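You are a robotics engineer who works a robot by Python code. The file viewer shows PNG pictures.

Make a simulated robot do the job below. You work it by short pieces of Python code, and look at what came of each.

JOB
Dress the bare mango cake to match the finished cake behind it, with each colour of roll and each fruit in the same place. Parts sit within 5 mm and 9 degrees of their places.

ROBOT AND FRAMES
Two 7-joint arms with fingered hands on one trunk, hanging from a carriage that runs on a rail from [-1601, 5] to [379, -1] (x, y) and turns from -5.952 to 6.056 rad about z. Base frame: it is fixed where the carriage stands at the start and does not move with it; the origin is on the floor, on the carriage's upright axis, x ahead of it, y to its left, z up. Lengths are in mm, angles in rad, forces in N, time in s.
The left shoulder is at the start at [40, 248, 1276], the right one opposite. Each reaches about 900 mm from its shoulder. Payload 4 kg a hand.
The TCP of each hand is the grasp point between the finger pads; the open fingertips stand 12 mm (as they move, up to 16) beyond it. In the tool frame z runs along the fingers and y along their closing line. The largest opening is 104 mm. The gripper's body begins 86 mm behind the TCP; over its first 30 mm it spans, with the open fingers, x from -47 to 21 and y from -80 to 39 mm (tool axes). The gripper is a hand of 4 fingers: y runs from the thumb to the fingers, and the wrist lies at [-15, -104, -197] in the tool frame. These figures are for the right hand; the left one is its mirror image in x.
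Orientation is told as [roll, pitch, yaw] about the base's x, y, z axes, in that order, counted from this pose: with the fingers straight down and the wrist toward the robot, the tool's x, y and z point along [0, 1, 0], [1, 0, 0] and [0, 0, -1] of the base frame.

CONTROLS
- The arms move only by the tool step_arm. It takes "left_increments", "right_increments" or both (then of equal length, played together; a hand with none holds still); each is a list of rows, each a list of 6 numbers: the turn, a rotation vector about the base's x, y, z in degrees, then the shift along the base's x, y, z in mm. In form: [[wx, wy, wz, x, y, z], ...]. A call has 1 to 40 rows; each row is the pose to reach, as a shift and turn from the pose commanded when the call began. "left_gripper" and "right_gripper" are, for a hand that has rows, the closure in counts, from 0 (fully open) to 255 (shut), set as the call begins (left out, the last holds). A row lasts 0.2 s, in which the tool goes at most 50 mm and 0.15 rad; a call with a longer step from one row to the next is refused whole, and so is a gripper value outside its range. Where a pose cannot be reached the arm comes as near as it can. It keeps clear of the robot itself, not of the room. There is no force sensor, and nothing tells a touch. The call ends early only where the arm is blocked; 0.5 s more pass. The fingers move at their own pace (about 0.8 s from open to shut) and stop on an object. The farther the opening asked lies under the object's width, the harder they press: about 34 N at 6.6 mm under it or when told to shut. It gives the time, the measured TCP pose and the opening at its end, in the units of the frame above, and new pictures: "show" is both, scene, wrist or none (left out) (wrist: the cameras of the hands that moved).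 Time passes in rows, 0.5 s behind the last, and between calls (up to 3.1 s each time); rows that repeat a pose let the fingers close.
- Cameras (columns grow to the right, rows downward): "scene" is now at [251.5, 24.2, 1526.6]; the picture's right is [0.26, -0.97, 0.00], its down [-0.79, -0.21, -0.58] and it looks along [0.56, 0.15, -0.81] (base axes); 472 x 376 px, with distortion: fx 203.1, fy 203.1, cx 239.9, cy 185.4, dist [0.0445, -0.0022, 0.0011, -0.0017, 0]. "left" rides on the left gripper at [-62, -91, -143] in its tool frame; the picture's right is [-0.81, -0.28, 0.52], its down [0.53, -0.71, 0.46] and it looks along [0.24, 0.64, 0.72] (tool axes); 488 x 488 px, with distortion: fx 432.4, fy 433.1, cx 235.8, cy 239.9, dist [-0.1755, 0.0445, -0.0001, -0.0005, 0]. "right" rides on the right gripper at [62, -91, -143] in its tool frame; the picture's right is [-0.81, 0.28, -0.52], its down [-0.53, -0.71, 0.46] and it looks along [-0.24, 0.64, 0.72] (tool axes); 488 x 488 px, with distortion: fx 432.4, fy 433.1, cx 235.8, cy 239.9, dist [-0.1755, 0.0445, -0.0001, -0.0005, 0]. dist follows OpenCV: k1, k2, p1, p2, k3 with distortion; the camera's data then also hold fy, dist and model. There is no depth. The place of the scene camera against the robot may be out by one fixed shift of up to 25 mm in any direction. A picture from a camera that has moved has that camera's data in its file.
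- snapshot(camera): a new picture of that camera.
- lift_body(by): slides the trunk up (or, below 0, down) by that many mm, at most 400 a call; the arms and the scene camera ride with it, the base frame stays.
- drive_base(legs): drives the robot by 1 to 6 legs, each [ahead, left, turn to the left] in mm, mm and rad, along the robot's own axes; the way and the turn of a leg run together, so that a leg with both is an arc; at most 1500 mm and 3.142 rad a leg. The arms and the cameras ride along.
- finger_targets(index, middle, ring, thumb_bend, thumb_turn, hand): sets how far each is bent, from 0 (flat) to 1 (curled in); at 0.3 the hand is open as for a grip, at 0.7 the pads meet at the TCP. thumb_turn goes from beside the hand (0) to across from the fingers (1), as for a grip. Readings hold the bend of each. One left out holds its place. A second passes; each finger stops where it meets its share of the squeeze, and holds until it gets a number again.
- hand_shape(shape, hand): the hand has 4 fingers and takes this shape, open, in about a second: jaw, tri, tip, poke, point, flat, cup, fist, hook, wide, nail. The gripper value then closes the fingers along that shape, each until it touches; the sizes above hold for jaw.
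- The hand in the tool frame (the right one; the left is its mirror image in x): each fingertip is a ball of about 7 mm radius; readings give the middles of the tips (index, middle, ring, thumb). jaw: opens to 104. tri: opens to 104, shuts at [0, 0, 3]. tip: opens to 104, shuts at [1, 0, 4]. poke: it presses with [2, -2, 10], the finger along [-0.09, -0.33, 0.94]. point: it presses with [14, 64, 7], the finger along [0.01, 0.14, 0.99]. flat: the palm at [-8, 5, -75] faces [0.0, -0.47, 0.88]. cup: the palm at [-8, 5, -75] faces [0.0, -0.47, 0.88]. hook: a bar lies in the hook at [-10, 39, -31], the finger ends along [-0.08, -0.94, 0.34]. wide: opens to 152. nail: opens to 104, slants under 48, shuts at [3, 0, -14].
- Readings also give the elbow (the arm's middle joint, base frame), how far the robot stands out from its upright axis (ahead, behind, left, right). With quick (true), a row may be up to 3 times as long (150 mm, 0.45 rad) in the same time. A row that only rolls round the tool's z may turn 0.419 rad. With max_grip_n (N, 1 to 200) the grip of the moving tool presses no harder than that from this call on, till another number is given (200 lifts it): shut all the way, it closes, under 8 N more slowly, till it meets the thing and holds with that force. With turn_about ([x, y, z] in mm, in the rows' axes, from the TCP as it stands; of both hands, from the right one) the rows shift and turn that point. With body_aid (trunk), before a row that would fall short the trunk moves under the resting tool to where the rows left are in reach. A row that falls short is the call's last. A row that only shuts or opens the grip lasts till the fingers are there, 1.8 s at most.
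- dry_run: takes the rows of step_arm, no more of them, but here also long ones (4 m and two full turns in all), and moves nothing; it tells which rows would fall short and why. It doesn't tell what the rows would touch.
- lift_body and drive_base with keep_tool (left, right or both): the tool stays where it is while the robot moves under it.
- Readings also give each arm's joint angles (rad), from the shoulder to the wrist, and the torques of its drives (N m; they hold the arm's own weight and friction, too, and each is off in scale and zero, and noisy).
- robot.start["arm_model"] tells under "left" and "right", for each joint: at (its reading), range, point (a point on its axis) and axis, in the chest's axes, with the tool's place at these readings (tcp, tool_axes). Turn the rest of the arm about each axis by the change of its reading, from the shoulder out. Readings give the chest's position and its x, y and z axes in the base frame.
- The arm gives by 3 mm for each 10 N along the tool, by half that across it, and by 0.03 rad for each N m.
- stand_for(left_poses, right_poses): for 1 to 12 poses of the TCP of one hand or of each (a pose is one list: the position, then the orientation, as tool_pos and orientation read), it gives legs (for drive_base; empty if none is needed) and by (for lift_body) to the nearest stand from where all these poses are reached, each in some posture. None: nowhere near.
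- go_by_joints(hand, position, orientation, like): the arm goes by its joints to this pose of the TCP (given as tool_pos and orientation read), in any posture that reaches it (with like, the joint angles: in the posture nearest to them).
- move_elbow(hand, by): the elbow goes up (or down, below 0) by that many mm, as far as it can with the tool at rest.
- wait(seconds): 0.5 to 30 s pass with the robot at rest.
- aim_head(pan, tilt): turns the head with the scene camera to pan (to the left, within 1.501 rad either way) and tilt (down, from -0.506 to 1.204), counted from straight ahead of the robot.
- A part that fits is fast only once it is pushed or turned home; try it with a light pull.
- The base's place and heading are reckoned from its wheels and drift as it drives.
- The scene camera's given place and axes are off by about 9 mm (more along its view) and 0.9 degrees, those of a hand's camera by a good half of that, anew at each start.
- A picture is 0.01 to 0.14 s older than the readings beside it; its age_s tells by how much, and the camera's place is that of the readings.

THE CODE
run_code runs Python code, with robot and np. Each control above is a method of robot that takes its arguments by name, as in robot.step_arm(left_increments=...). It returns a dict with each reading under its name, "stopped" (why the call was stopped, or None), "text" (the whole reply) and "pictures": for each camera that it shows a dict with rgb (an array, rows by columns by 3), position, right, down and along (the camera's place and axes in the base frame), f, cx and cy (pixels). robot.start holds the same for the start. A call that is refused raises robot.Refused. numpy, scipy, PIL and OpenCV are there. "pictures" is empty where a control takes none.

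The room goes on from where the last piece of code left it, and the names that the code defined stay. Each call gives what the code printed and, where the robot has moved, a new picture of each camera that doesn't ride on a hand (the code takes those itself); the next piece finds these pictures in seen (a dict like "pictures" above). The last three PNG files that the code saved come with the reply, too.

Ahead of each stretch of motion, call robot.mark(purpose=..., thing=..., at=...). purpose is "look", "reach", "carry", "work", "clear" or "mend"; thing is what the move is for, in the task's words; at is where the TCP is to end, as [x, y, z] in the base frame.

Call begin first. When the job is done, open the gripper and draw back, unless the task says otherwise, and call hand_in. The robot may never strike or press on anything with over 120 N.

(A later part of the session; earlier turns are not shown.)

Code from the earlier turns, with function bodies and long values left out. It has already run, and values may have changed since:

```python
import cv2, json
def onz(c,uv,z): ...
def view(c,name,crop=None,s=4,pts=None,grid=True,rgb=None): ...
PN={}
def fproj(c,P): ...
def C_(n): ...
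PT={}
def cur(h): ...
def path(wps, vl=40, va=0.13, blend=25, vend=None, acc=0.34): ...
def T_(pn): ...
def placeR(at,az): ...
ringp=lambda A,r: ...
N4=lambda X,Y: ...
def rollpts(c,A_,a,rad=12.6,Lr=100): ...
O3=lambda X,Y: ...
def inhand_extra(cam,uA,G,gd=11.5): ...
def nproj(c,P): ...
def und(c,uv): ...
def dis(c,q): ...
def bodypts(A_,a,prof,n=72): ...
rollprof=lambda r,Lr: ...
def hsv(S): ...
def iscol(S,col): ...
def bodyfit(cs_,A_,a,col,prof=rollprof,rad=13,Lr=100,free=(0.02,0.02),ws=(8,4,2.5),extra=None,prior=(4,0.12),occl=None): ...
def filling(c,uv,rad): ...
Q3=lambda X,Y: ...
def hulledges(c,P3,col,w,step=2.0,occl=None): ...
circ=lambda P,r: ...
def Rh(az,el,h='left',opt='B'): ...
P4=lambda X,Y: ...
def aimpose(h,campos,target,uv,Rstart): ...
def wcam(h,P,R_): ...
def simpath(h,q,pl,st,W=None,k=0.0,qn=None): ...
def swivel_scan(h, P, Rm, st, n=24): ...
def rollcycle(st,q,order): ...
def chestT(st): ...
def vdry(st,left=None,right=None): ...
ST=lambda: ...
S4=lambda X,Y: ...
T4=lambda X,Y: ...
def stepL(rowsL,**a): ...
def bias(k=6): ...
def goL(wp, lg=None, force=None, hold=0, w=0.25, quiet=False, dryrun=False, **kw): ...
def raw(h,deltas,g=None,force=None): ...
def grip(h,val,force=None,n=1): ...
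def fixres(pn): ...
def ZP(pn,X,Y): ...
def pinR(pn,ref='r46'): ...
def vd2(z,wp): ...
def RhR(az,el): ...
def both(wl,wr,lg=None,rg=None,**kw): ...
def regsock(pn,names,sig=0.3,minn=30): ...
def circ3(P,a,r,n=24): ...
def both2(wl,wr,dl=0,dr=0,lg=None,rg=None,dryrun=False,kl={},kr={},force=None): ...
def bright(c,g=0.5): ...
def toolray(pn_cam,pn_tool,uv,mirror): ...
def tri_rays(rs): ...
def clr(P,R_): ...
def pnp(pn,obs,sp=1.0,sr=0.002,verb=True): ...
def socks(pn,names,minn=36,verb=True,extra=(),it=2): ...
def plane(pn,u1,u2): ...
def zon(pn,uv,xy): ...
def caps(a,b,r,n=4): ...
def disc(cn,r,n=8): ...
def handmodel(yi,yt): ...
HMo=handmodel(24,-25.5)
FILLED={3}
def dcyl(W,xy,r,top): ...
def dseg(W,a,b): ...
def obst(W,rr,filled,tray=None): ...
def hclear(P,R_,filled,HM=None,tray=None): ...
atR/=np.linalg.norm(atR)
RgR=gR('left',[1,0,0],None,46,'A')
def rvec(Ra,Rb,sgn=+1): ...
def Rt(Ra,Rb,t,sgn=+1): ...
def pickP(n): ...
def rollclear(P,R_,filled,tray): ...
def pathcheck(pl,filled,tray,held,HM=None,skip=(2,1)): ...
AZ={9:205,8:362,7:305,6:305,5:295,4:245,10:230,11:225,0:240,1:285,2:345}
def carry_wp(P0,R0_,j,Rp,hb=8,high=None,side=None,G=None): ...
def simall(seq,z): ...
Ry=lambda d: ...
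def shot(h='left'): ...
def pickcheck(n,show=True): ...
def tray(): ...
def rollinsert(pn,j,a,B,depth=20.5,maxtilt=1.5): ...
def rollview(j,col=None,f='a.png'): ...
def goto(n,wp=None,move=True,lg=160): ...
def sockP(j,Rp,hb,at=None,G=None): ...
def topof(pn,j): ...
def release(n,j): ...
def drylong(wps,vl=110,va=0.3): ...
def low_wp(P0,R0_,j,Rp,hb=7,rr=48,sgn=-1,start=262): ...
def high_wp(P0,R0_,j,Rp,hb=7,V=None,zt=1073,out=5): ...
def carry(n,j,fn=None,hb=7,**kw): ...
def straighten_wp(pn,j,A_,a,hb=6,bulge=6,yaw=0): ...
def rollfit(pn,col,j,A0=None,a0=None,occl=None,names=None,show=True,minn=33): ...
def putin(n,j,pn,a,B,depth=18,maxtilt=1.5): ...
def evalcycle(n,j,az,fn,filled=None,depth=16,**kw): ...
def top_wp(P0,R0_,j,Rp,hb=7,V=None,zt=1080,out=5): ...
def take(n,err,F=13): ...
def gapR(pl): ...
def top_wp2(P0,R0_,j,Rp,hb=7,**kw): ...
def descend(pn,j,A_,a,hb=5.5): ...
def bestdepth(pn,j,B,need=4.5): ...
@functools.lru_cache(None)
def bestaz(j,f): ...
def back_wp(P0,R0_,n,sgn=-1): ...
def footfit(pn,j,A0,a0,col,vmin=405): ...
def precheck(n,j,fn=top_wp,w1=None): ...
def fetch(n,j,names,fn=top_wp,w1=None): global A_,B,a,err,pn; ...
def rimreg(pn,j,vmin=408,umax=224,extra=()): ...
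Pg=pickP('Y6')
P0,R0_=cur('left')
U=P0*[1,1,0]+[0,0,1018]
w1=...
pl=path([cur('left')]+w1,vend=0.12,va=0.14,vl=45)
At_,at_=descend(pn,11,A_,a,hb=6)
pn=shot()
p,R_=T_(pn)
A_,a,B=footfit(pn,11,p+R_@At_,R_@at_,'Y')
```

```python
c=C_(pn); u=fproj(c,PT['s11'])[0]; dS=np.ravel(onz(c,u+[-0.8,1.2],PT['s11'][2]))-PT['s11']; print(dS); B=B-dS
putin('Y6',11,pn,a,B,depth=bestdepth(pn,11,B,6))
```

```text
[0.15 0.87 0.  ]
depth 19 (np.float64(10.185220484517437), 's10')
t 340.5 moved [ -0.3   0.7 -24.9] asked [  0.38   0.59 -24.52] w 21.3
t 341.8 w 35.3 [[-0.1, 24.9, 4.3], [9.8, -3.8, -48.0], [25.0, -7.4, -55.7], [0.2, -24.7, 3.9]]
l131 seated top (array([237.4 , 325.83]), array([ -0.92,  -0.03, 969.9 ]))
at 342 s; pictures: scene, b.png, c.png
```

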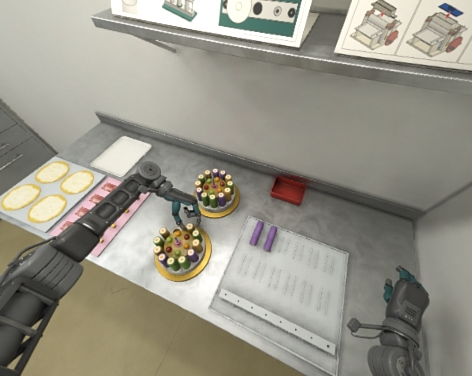

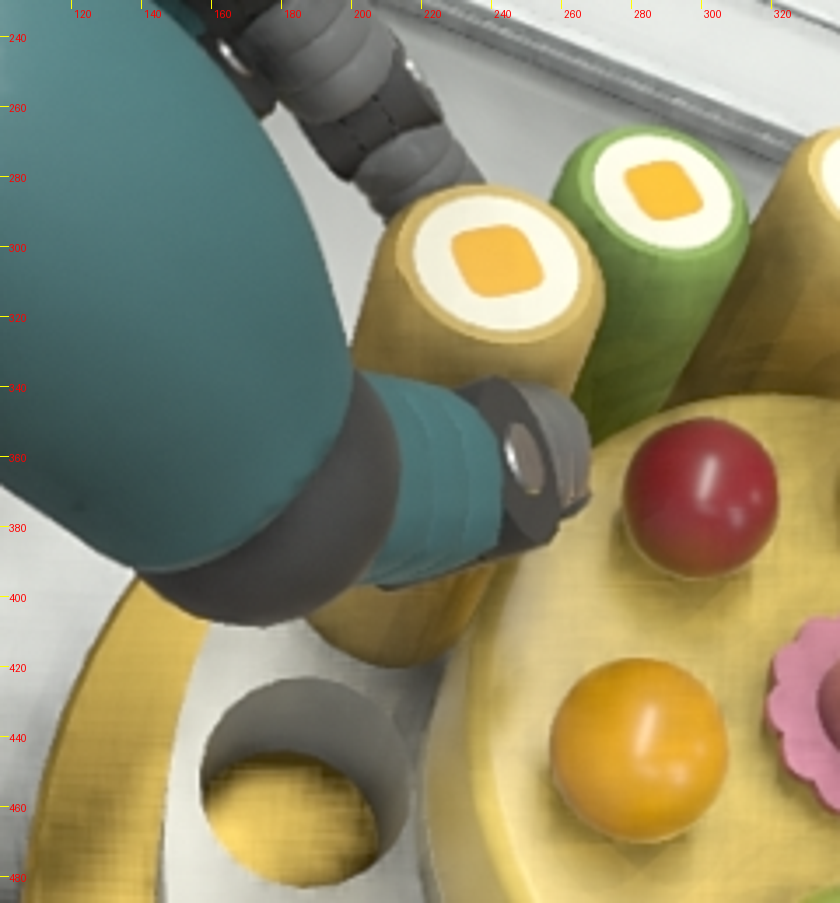

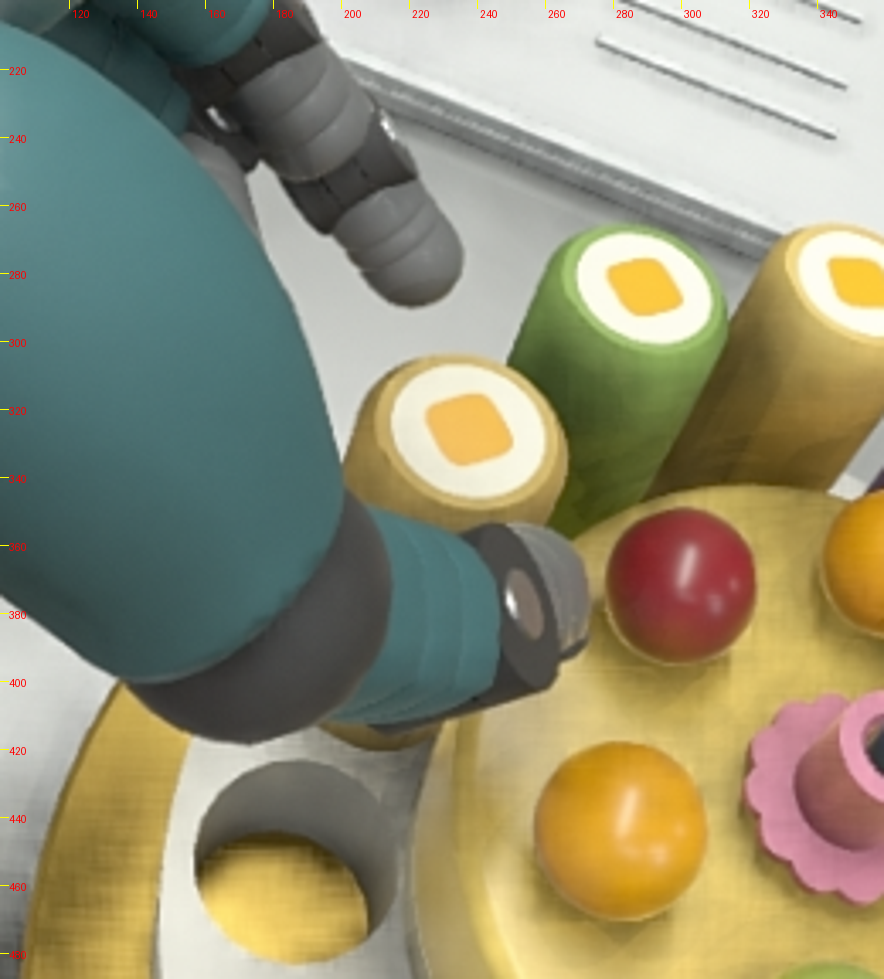

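```python
for j,f in((0,FILLED),(1,FILLED|{0}),(1,FILLED),(0,FILLED|{1})):
    print(j,sorted(set(range(12))-set(f)),' '.join('%d:%.0f%s'%((az,)+hclear(sockP(j,placeR(atR,az),-14),placeR(atR,az),f)) for az in range(200,385,10) if hclear(sockP(j,placeR(atR,az),-14),placeR(atR,az),f)[0]>3))
for n,j,az in(('P2',0,240),('P1',0,240),('P1',1,310),('P1',1,320),('P2',1,315)):
    AZ[j]=az; precheck(n,j)
```

```text
0 [0, 1] 230:6s11 240:10s11 250:10s2 260:10k0 270:9k0 280:9k0 290:9k0 300:8s2 310:4s2
1 [1] 300:4s2 310:6s2 320:8s2 330:6s2 340:4s3
1 [0, 1] 200:4s2 300:4s2 310:6s2 320:8s2 330:6s2 340:4s3
0 [0] 270:4s1 280:6s1 290:8s1 300:6s1 310:4s2
P2 0 back 35 table [(25.3, 'P1'), (14.6, 's11')] right gap 188 ok [ 0.37  0.83 -0.38  1.24  1.86 -1.35 -0.54]
P1 0 back 34 table [(33.3, 'P2'), (14.6, 's11')] right gap 243 ok [ 0.38  0.84 -0.41  1.24  1.88 -1.34 -0.54]
P1 1 back 34 table [(30.9, 'P2'), (14.7, 's11')] right gap 243 ok [-0.23 -0.01  0.51  2.02  0.7  -1.05  0.3 ]
P1 1 back 34 table [(30.6, 'P2'), (14.7, 's11')] right gap 243 ok [-0.18 -0.24  0.57  2.09  0.49 -1.04  0.3 ]
P2 1 back 35 table [(23.5, 'P1'), (14.8, 's11')] right gap 188 ok [-0.21 -0.12  0.54  2.06  0.6  -1.05  0.31]
at 342 s; pictures: scene
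```

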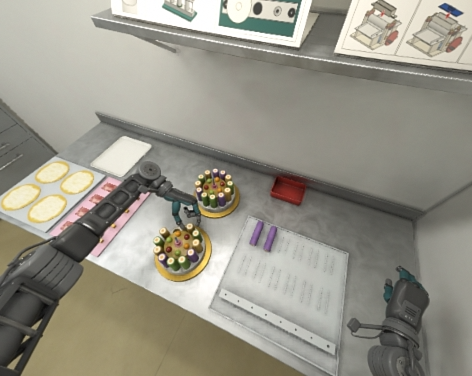

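```python
AZ.update({0:242,1:316})
fetch('P1',0,['s0','s1'])
```

```text
P1 0 back 34 table [(33.4, 'P2'), (14.6, 's11')] right gap 243 ok [ 0.35  0.85 -0.38  1.27  1.88 -1.31 -0.52]
P1 20 [(np.float64(5.4), 'table', 'hand')] True [ 0.37  0.62 -0.98  1.66  0.9  -0.45 -1.3 ]
t 346.1 rows 20 err [-1.02  0.5   0.52] [ 0.29 -0.06  0.16] w 35.5 elbow [473.5, 434.0, 1128.3] q [0.382, 0.634, -0.995, 1.667, 0.88, -0.44, -1.267]
l132 filling px [246.27 305.63] pred [246.22 305.78] pinch - wanted [-1.39  0.26  1.4 ] by reading [-1.42  0.2   1.38]
t 347.5 w 21.9 [[-0.1, 16.2, 3.6], [8.7, -3.1, -52.1], [24.8, -6.6, -60.0], [-0.2, -20.0, 2.6]]
fill [243.07 304.99]
20 [(np.float64(33.1), 'P2', 'hand'), (np.float64(14.6), 's11', 'roll')]
t 352.0 rows 20 err [-0.43  0.95  0.7 ] [-0.03  0.14  0.15] w 21.7 elbow [445.3, 522.6, 1210.4] q [0.396, 0.97, -0.337, 1.454, 1.937, -1.354, -0.316]
l134 pn [ 0.03 -1.18  0.31] [-0.09 -0.01 -0.01] res px [0.07]
[('s0', 54)]
fill [242.24 305.03] top in tool [-8.01 -1.27 -4.52] axis [103.1, -89.2, 1.0] in tool [0.71 0.   0.7 ] bottom - socket [ 6.37  3.51 87.46] [(55, 65)] [0.36] [0.2  0.39 0.5  0.26 0.22]
at 352 s; pictures: scene, a.png, b.png
```

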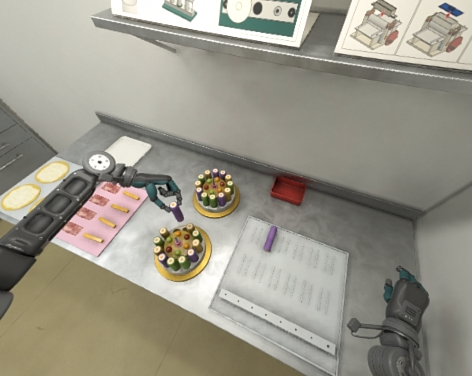

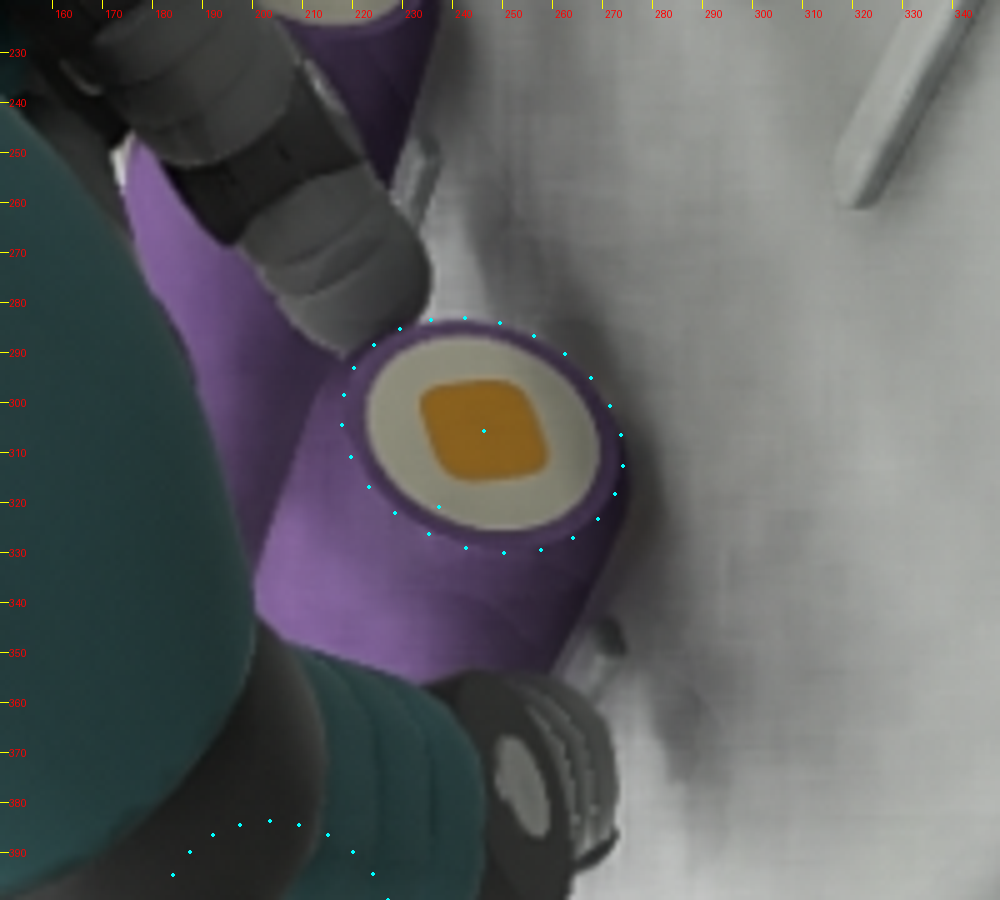

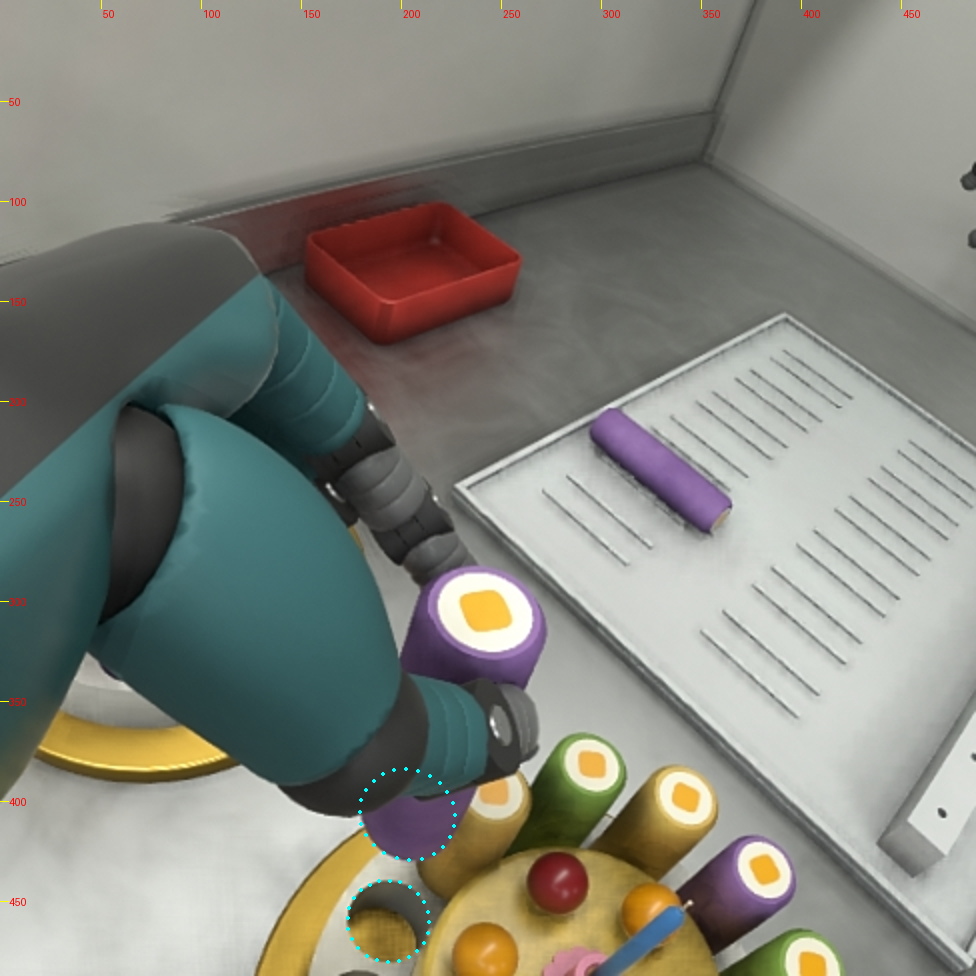

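```python
At_,at_=descend(pn,0,A_,a,hb=6)
pn=shot(); socks(pn,['s1'],minn=33,verb=False); p,R_=T_(pn); A_,a,B=rollfit(pn,'P',0,p+R_@At_,R_@at_,names=['s1']); print('prior',p+R_@(At_+98.7*at_)-PT['s0'])
```

```text
t 353.5 rows 6 err [-0.63  0.49 -0.88] [ 0.17 -0.04 -0.01] w 21.7 elbow [445.7, 505.4, 1185.6] q [0.339, 0.89, -0.382, 1.335, 1.906, -1.297, -0.473]
[]
fill [242.26 305.03] top in tool [-8.17 -1.21 -4.69] axis [111.8, -86.6, 1.0] in tool [ 0.73 -0.03  0.68] bottom - socket [-3.58  4.2   6.22] [(40, 42)] [0.28] [0.24 0.41 0.53 0.81 0.46]
prior [-1.88  0.37  5.83]
at 354 s; pictures: scene, a.png
```

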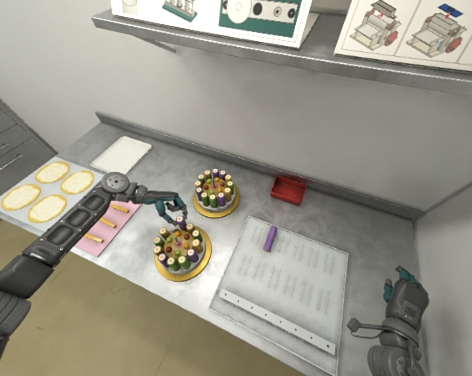

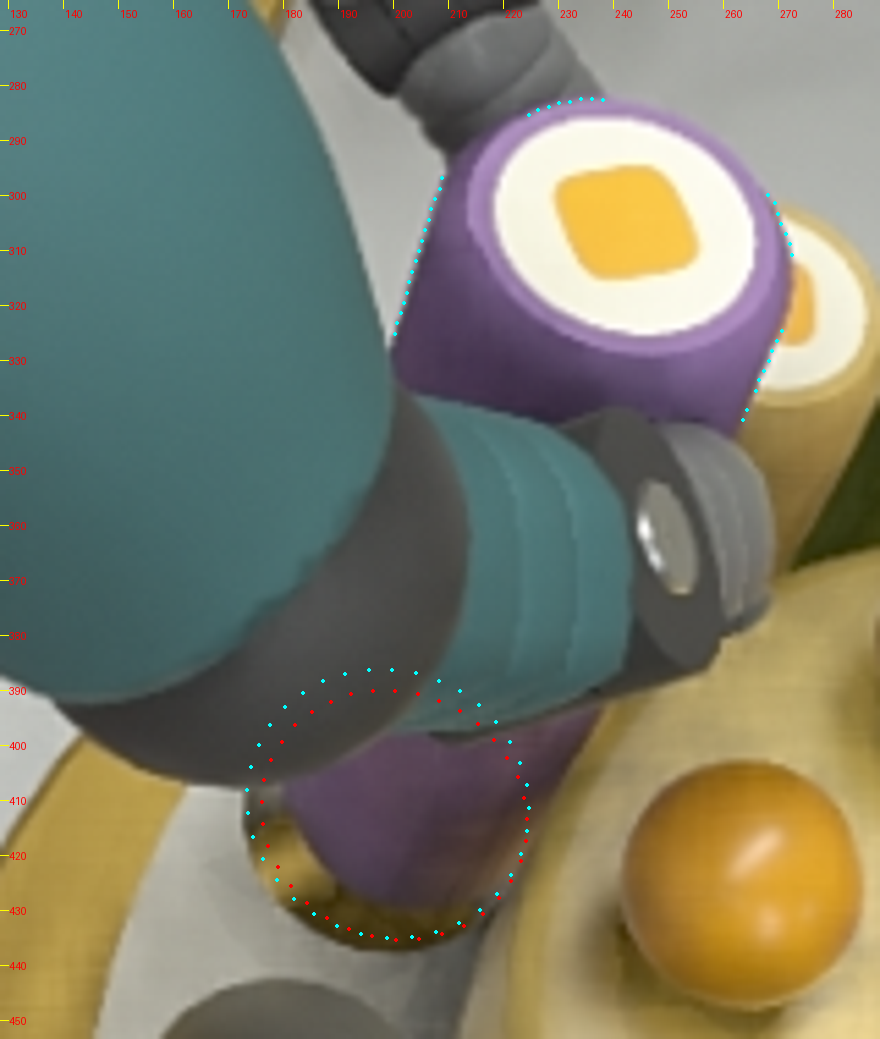

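```python
PN.pop(pn,None); rimreg(pn,0,vmin=409,umax=214); p,R_=T_(pn); A_,a,B=footfit(pn,0,p+R_@At_,R_@at_,'P')
```

```text
rim shift [-0.99  1.44  0.  ] 39 41
l135 pn [ 0.67 -0.95  0.48] [-0.06 -0.04  0.  ] res px [0.04]
foot edges 28 rms 0.81 top in tool [-8.03 -1.46 -4.68] [83.3, -89.3, 1.0] bottom - socket [-0.7  -0.94  6.57] prior [-1.04 -0.82  6.43]
at 354 s; pictures: a.png
```

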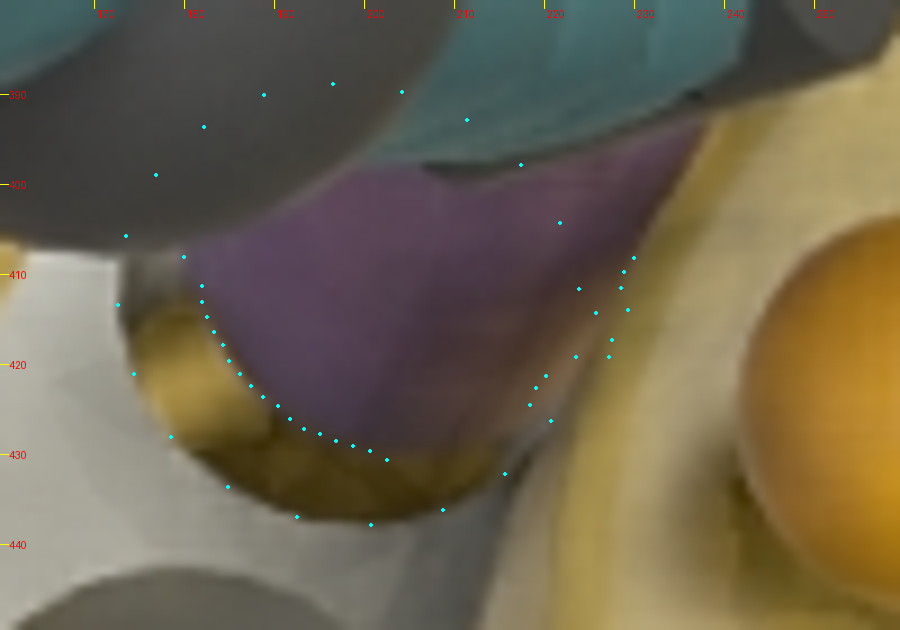

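```python
if putin('P1',0,pn,a,B,depth=bestdepth(pn,0,B,6)): precheck('P2',1)
```

```text
depth 19 (np.float64(7.0062487364785575), 's11')
t 355.3 moved [  0.9  -0.2 -26.9] asked [  0.7    0.94 -25.57] w 21.7
t 356.6 w 33.4 [[-0.1, 25.0, 3.9], [9.5, -3.9, -48.4], [25.1, -6.9, -56.5], [0.2, -24.8, 2.2]]
l137 seated top (array([236.75, 322.04]), array([ -0.34,  -0.2 , 973.21]))
P2 1 back 35 s0 [(34.8, 'table'), (14.6, 's0')] right gap 188 ok [-0.17 -0.19  0.58  2.06  0.56 -1.07  0.26]
at 357 s; pictures: scene, b.png, c.png
```

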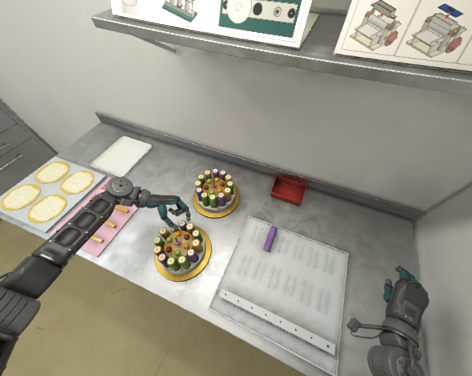

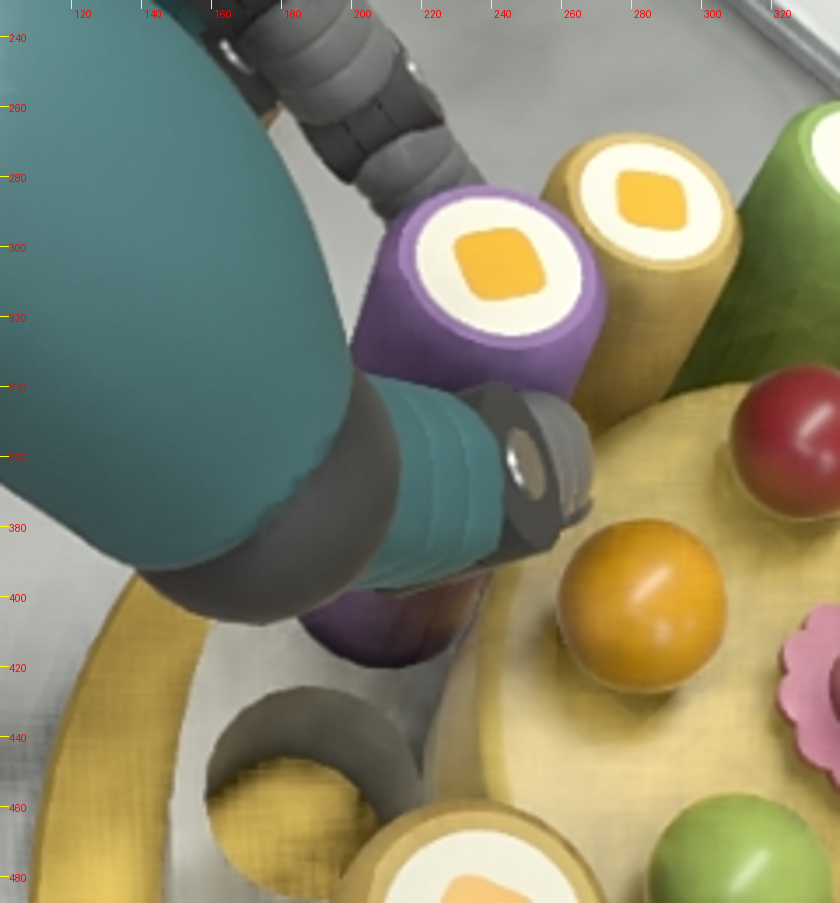

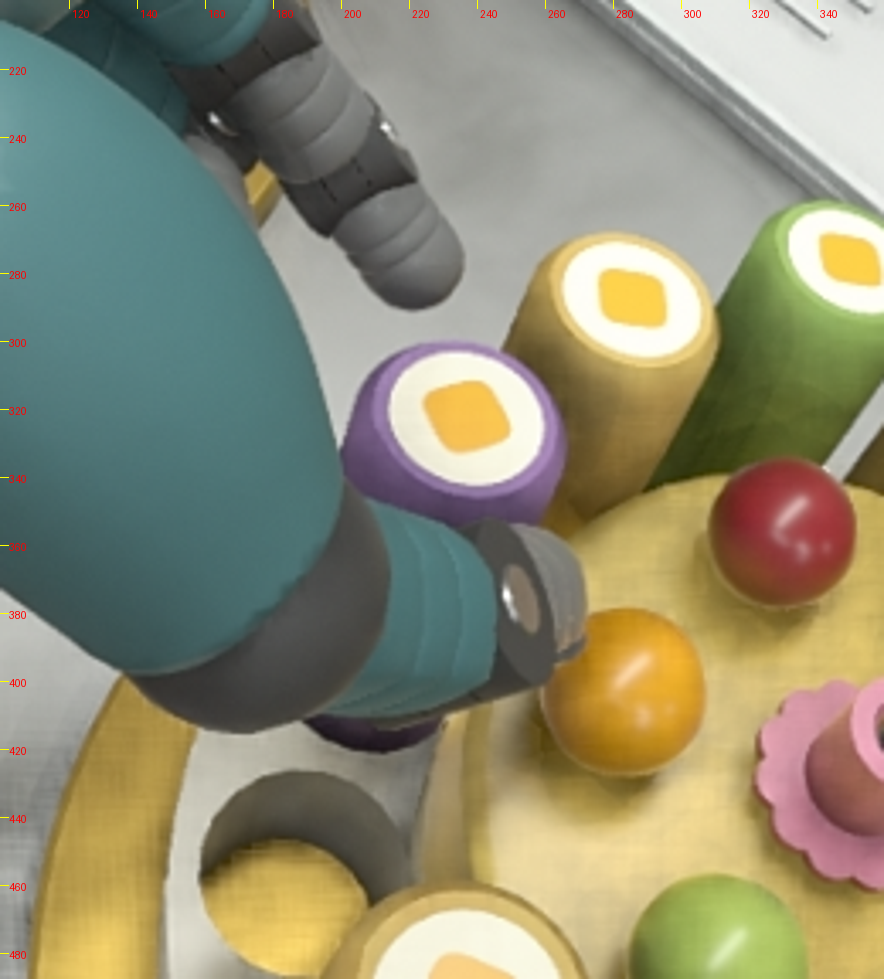

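```python
fetch('P2',1,['s1'])
```

```text
P2 1 back 35 s0 [(34.8, 'table'), (14.6, 's0')] right gap 188 ok [-0.17 -0.19  0.58  2.06  0.56 -1.07  0.26]
P2 21 [(np.float64(5.4), 'table', 'hand')] True [ 0.36  0.48 -0.97  1.63  0.7  -0.5  -1.18]
t 361.2 rows 21 err [0.38 0.8  0.32] [-0.06  0.11  0.05] w 33.6 elbow [486.5, 397.8, 1106.3] q [0.368, 0.492, -0.984, 1.632, 0.71, -0.497, -1.168]
l138 filling px [246.   301.61] pred [245.14 302.84] pinch - wanted [0.81 0.65 0.8 ] by reading [0.46 0.37 0.45]
t 362.5 w 22.0 [[-0.1, 16.6, 4.1], [7.7, -3.9, -51.9], [24.7, -6.9, -59.8], [0.2, -19.4, 2.7]]
fill [248.14 301.39]
27 [(np.float64(36.3), 'table', 'hand'), (np.float64(14.6), 's0', 'roll')]
t 368.3 rows 27 err [-0.88  0.03 -1.3 ] [ 0.02 -0.07 -0.34] w 19.9 elbow [297.5, 361.8, 1081.4] q [-0.319, 0.34, 0.4, 2.255, 0.618, -1.077, 0.876]
l140 pn [ 0.59 -0.18  0.17] [-0.01 -0.05 -0.01] res px [0.11]
[('s1', 39)]
fill [246.95 303.07] top in tool [-9.84 -1.05 -3.84] axis [109.2, -88.3, 1.0] in tool [0.72 0.02 0.69] bottom - socket [ 2.86  7.08 86.96] [(48, 50)] [0.34] [0.49 0.11 0.58 0.3  0.29]
at 368 s; pictures: scene, a.png, b.png
```

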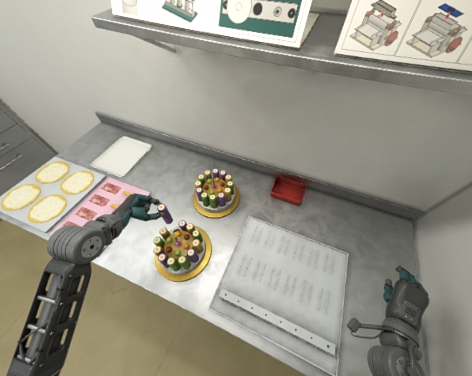

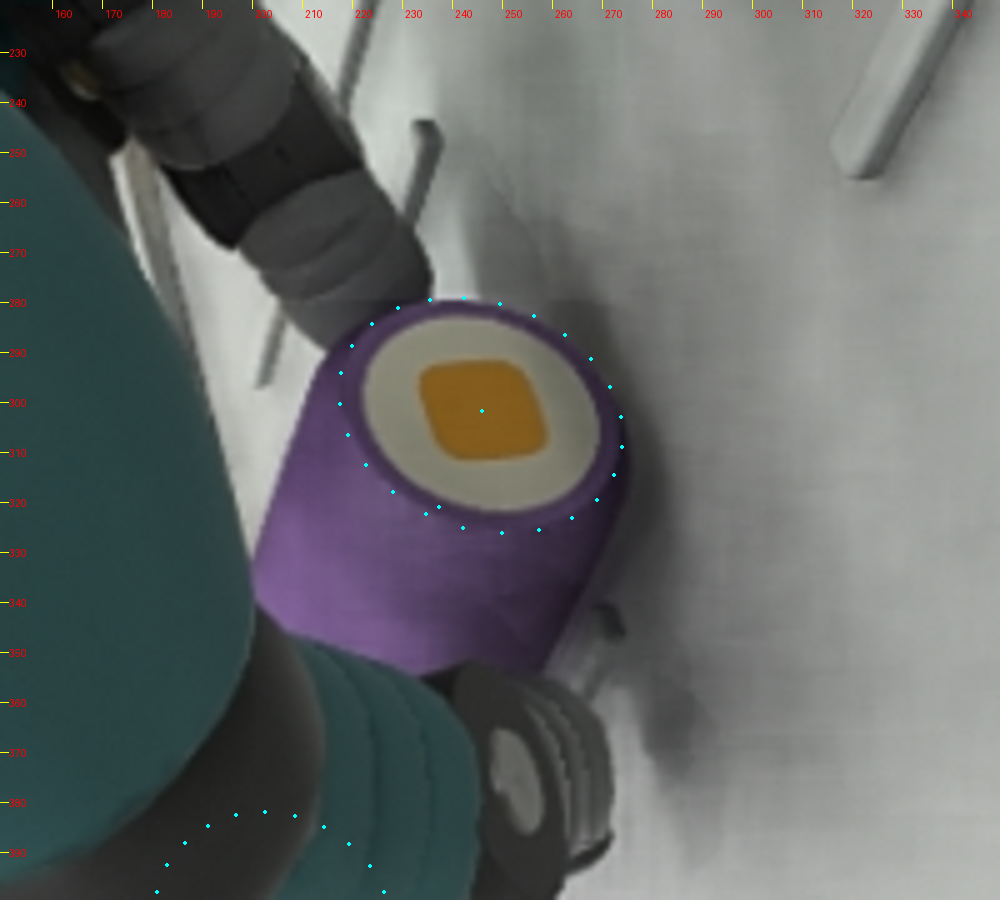

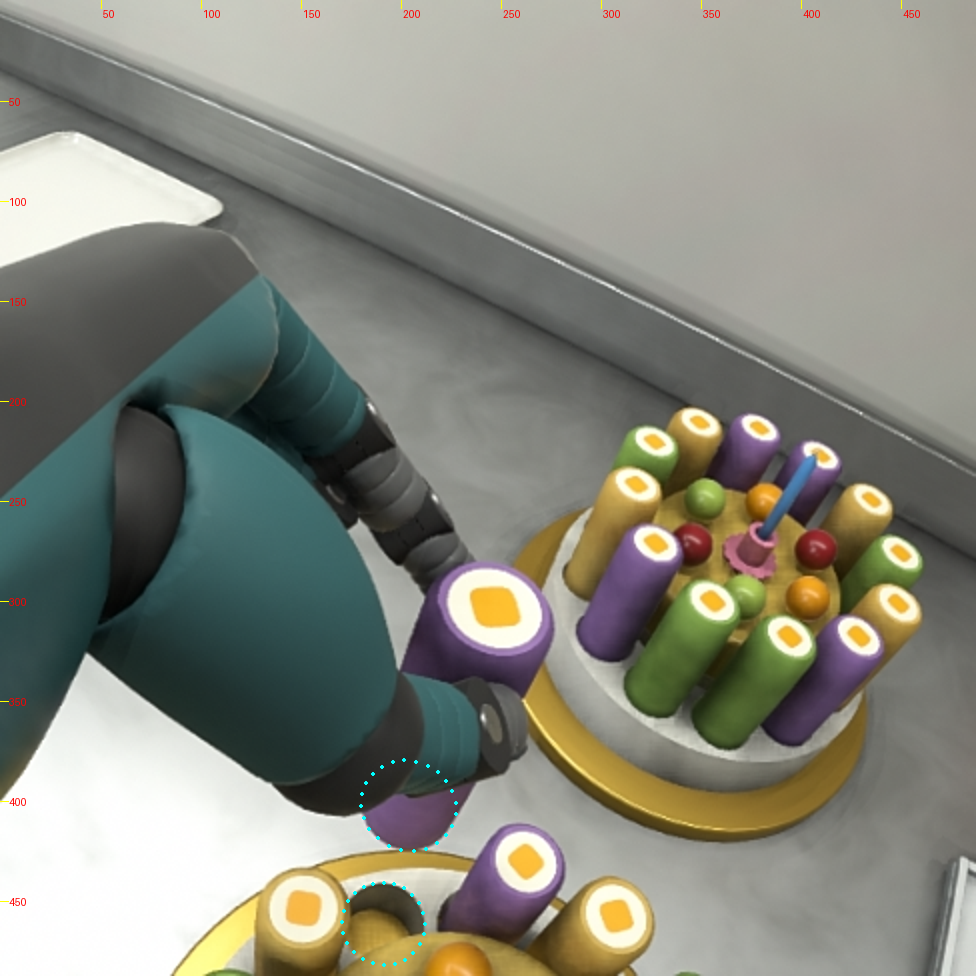

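```python
c=C_(pn); LM={}
for j in(0,11,2):
    u=filling(c,fproj(c,PT['s%d'%j]*[1,1,0]+[0,0,972.4])[0],14); LM[j]=np.ravel(onz(c,u,972.4)); print(j,u,LM[j]-PT['s%d'%j])
print(hclear(sockP(1,T_(pn)[1],6),T_(pn)[1],FILLED))
At_,at_=descend(pn,1,A_,a,hb=6)
pn=shot(); c=C_(pn); obs=[]
for j in(0,11):
    u0=fproj(c,LM[j])[0]; u=filling(c,u0,18); print(j,u-u0); obs.append((LM[j],u,0.3))
pnp(pn,obs); p,R_=T_(pn); A_,a,B=rollfit(pn,'P',1,p+R_@At_,R_@at_,names=['s7'],minn=99); print('prior',p+R_@(At_+98.7*at_)-PT['s1']); view(C_(pn),'b.png',None,2)
```

```text
0 [262.49 430.3 ] [-0.24 -0.74 68.15]
11 [307.76 457.56] [-1.18  1.95 68.15]
2 [151.27 453.69] [-0.82  0.71 68.15]
(np.float64(21.86951082626956), 's2')
t 370.0 rows 6 err [-1.23  1.08 -0.08] [-0.32 -0.08 -0.02] w 19.6 elbow [277.5, 337.5, 1080.2] q [-0.391, 0.272, 0.347, 2.1, 0.648, -0.848, 0.75]
0 [-1.05  1.29]
11 [-1.04  1.29]
l141 pn [ 0.52 -0.09  0.4 ] [-0.   -0.03 -0.  ] res px [0.03 0.  ]
[]
fill [247.52 303.1 ] top in tool [-10.02  -0.99  -3.67] axis [-168.4, -86.6, 1.0] in tool [ 0.75 -0.02  0.66] bottom - socket [-5.75 -0.93  6.44] [(41, 43)] [0.28] [0.5  0.11 0.56 0.71 0.69]
prior [ 0.02 -0.1   6.26]
at 370 s; pictures: scene, a.png, b.png
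```

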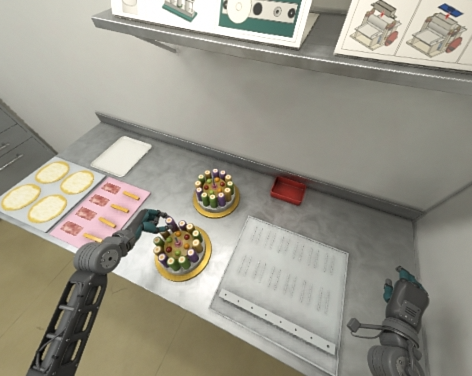

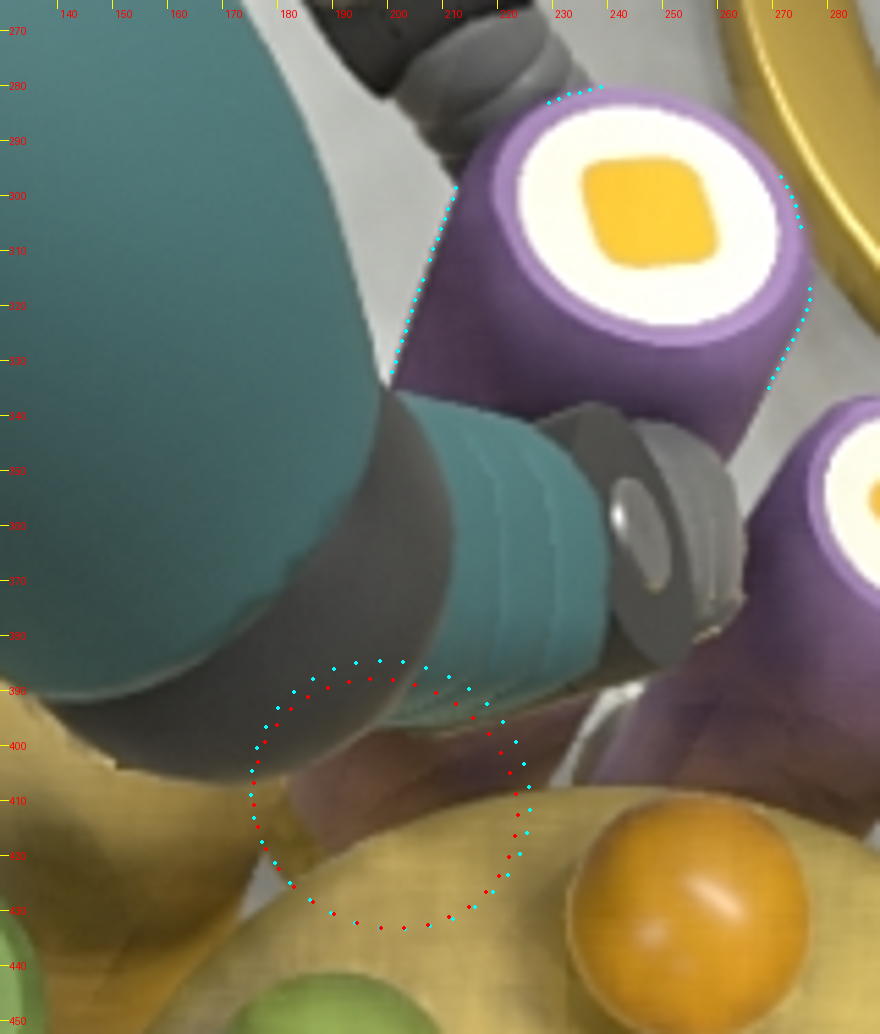

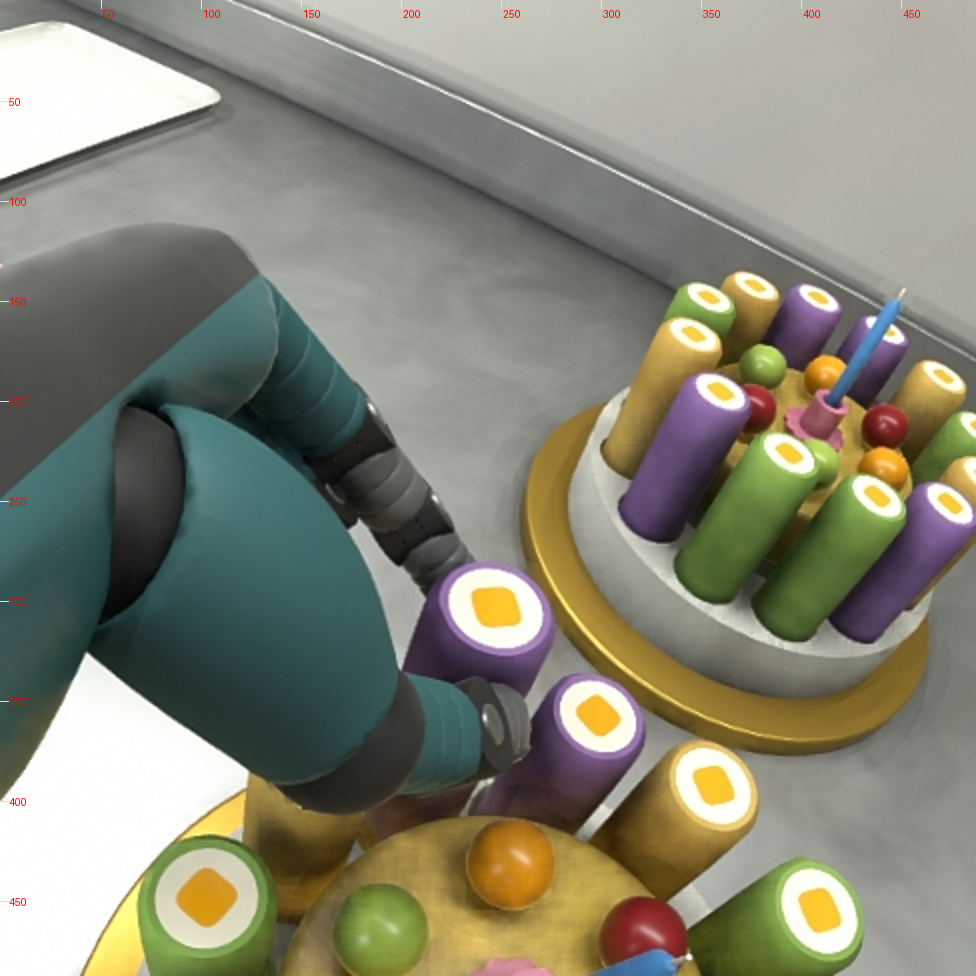

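```python
A0=p+R_@At_; a0=R_@at_; c=C_(pn)
P3=bodypts(A0,a0,rollprof(13.45,98.7),n=144); q=fproj(c,P3); Hh=cv2.convexHull(q.astype(np.float32)).reshape(-1,2); Hh=np.vstack([Hh,Hh[:1]]); s=np.r_[0,np.cumsum(np.hypot(*np.diff(Hh,axis=0).T))]; ss=np.arange(0,s[-1],3)
view(c,'b.png',(160,375,260,445),9,pts=np.c_[np.interp(ss,s,Hh[:,0]),np.interp(ss,s,Hh[:,1])],rgb=bright(c,0.6))
A_,a,B=footfit(pn,1,A0,a0,'P',vmin=392)
```

```text
foot edges 17 rms 0.6 top in tool [-9.68 -1.41 -4.07] [-39.2, -89.4, 1.0] bottom - socket [ 0.05 -0.32  6.32] prior [ 0.02 -0.1   6.26]
at 370 s; pictures: b.png, a.png
```

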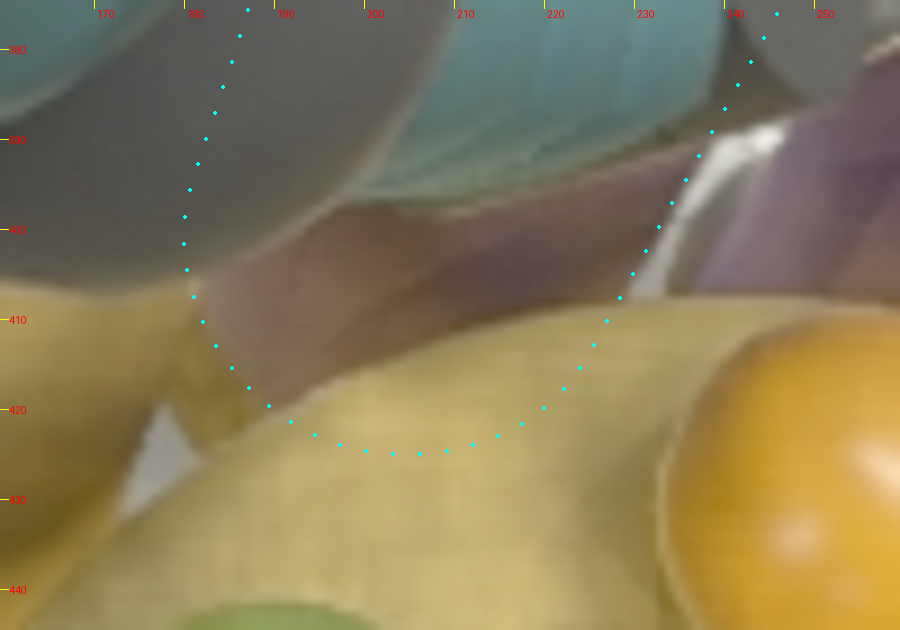

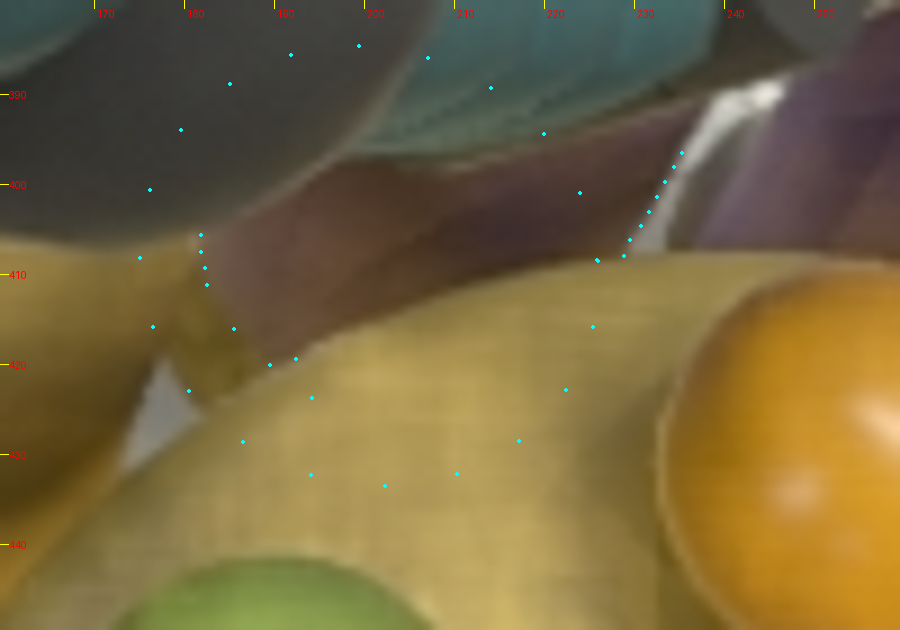

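```python
putin('P2',1,pn,a,B,depth=bestdepth(pn,1,B,6))
```

```text
depth 15 (np.float64(6.51360130222716), 's2')
t 371.6 moved [  2.1  -1.6 -21.3] asked [ -0.05   0.32 -21.32] w 18.9
t 372.9 w 33.2 [[-0.1, 24.6, 4.1], [8.6, -3.7, -48.0], [24.4, -6.8, -55.9], [-0.6, -25.8, 2.9]]
l143 seated top (array([234.38, 326.75]), array([ -0.14,   0.74, 970.9 ]))
at 373 s; pictures: scene, b.png, c.png
```

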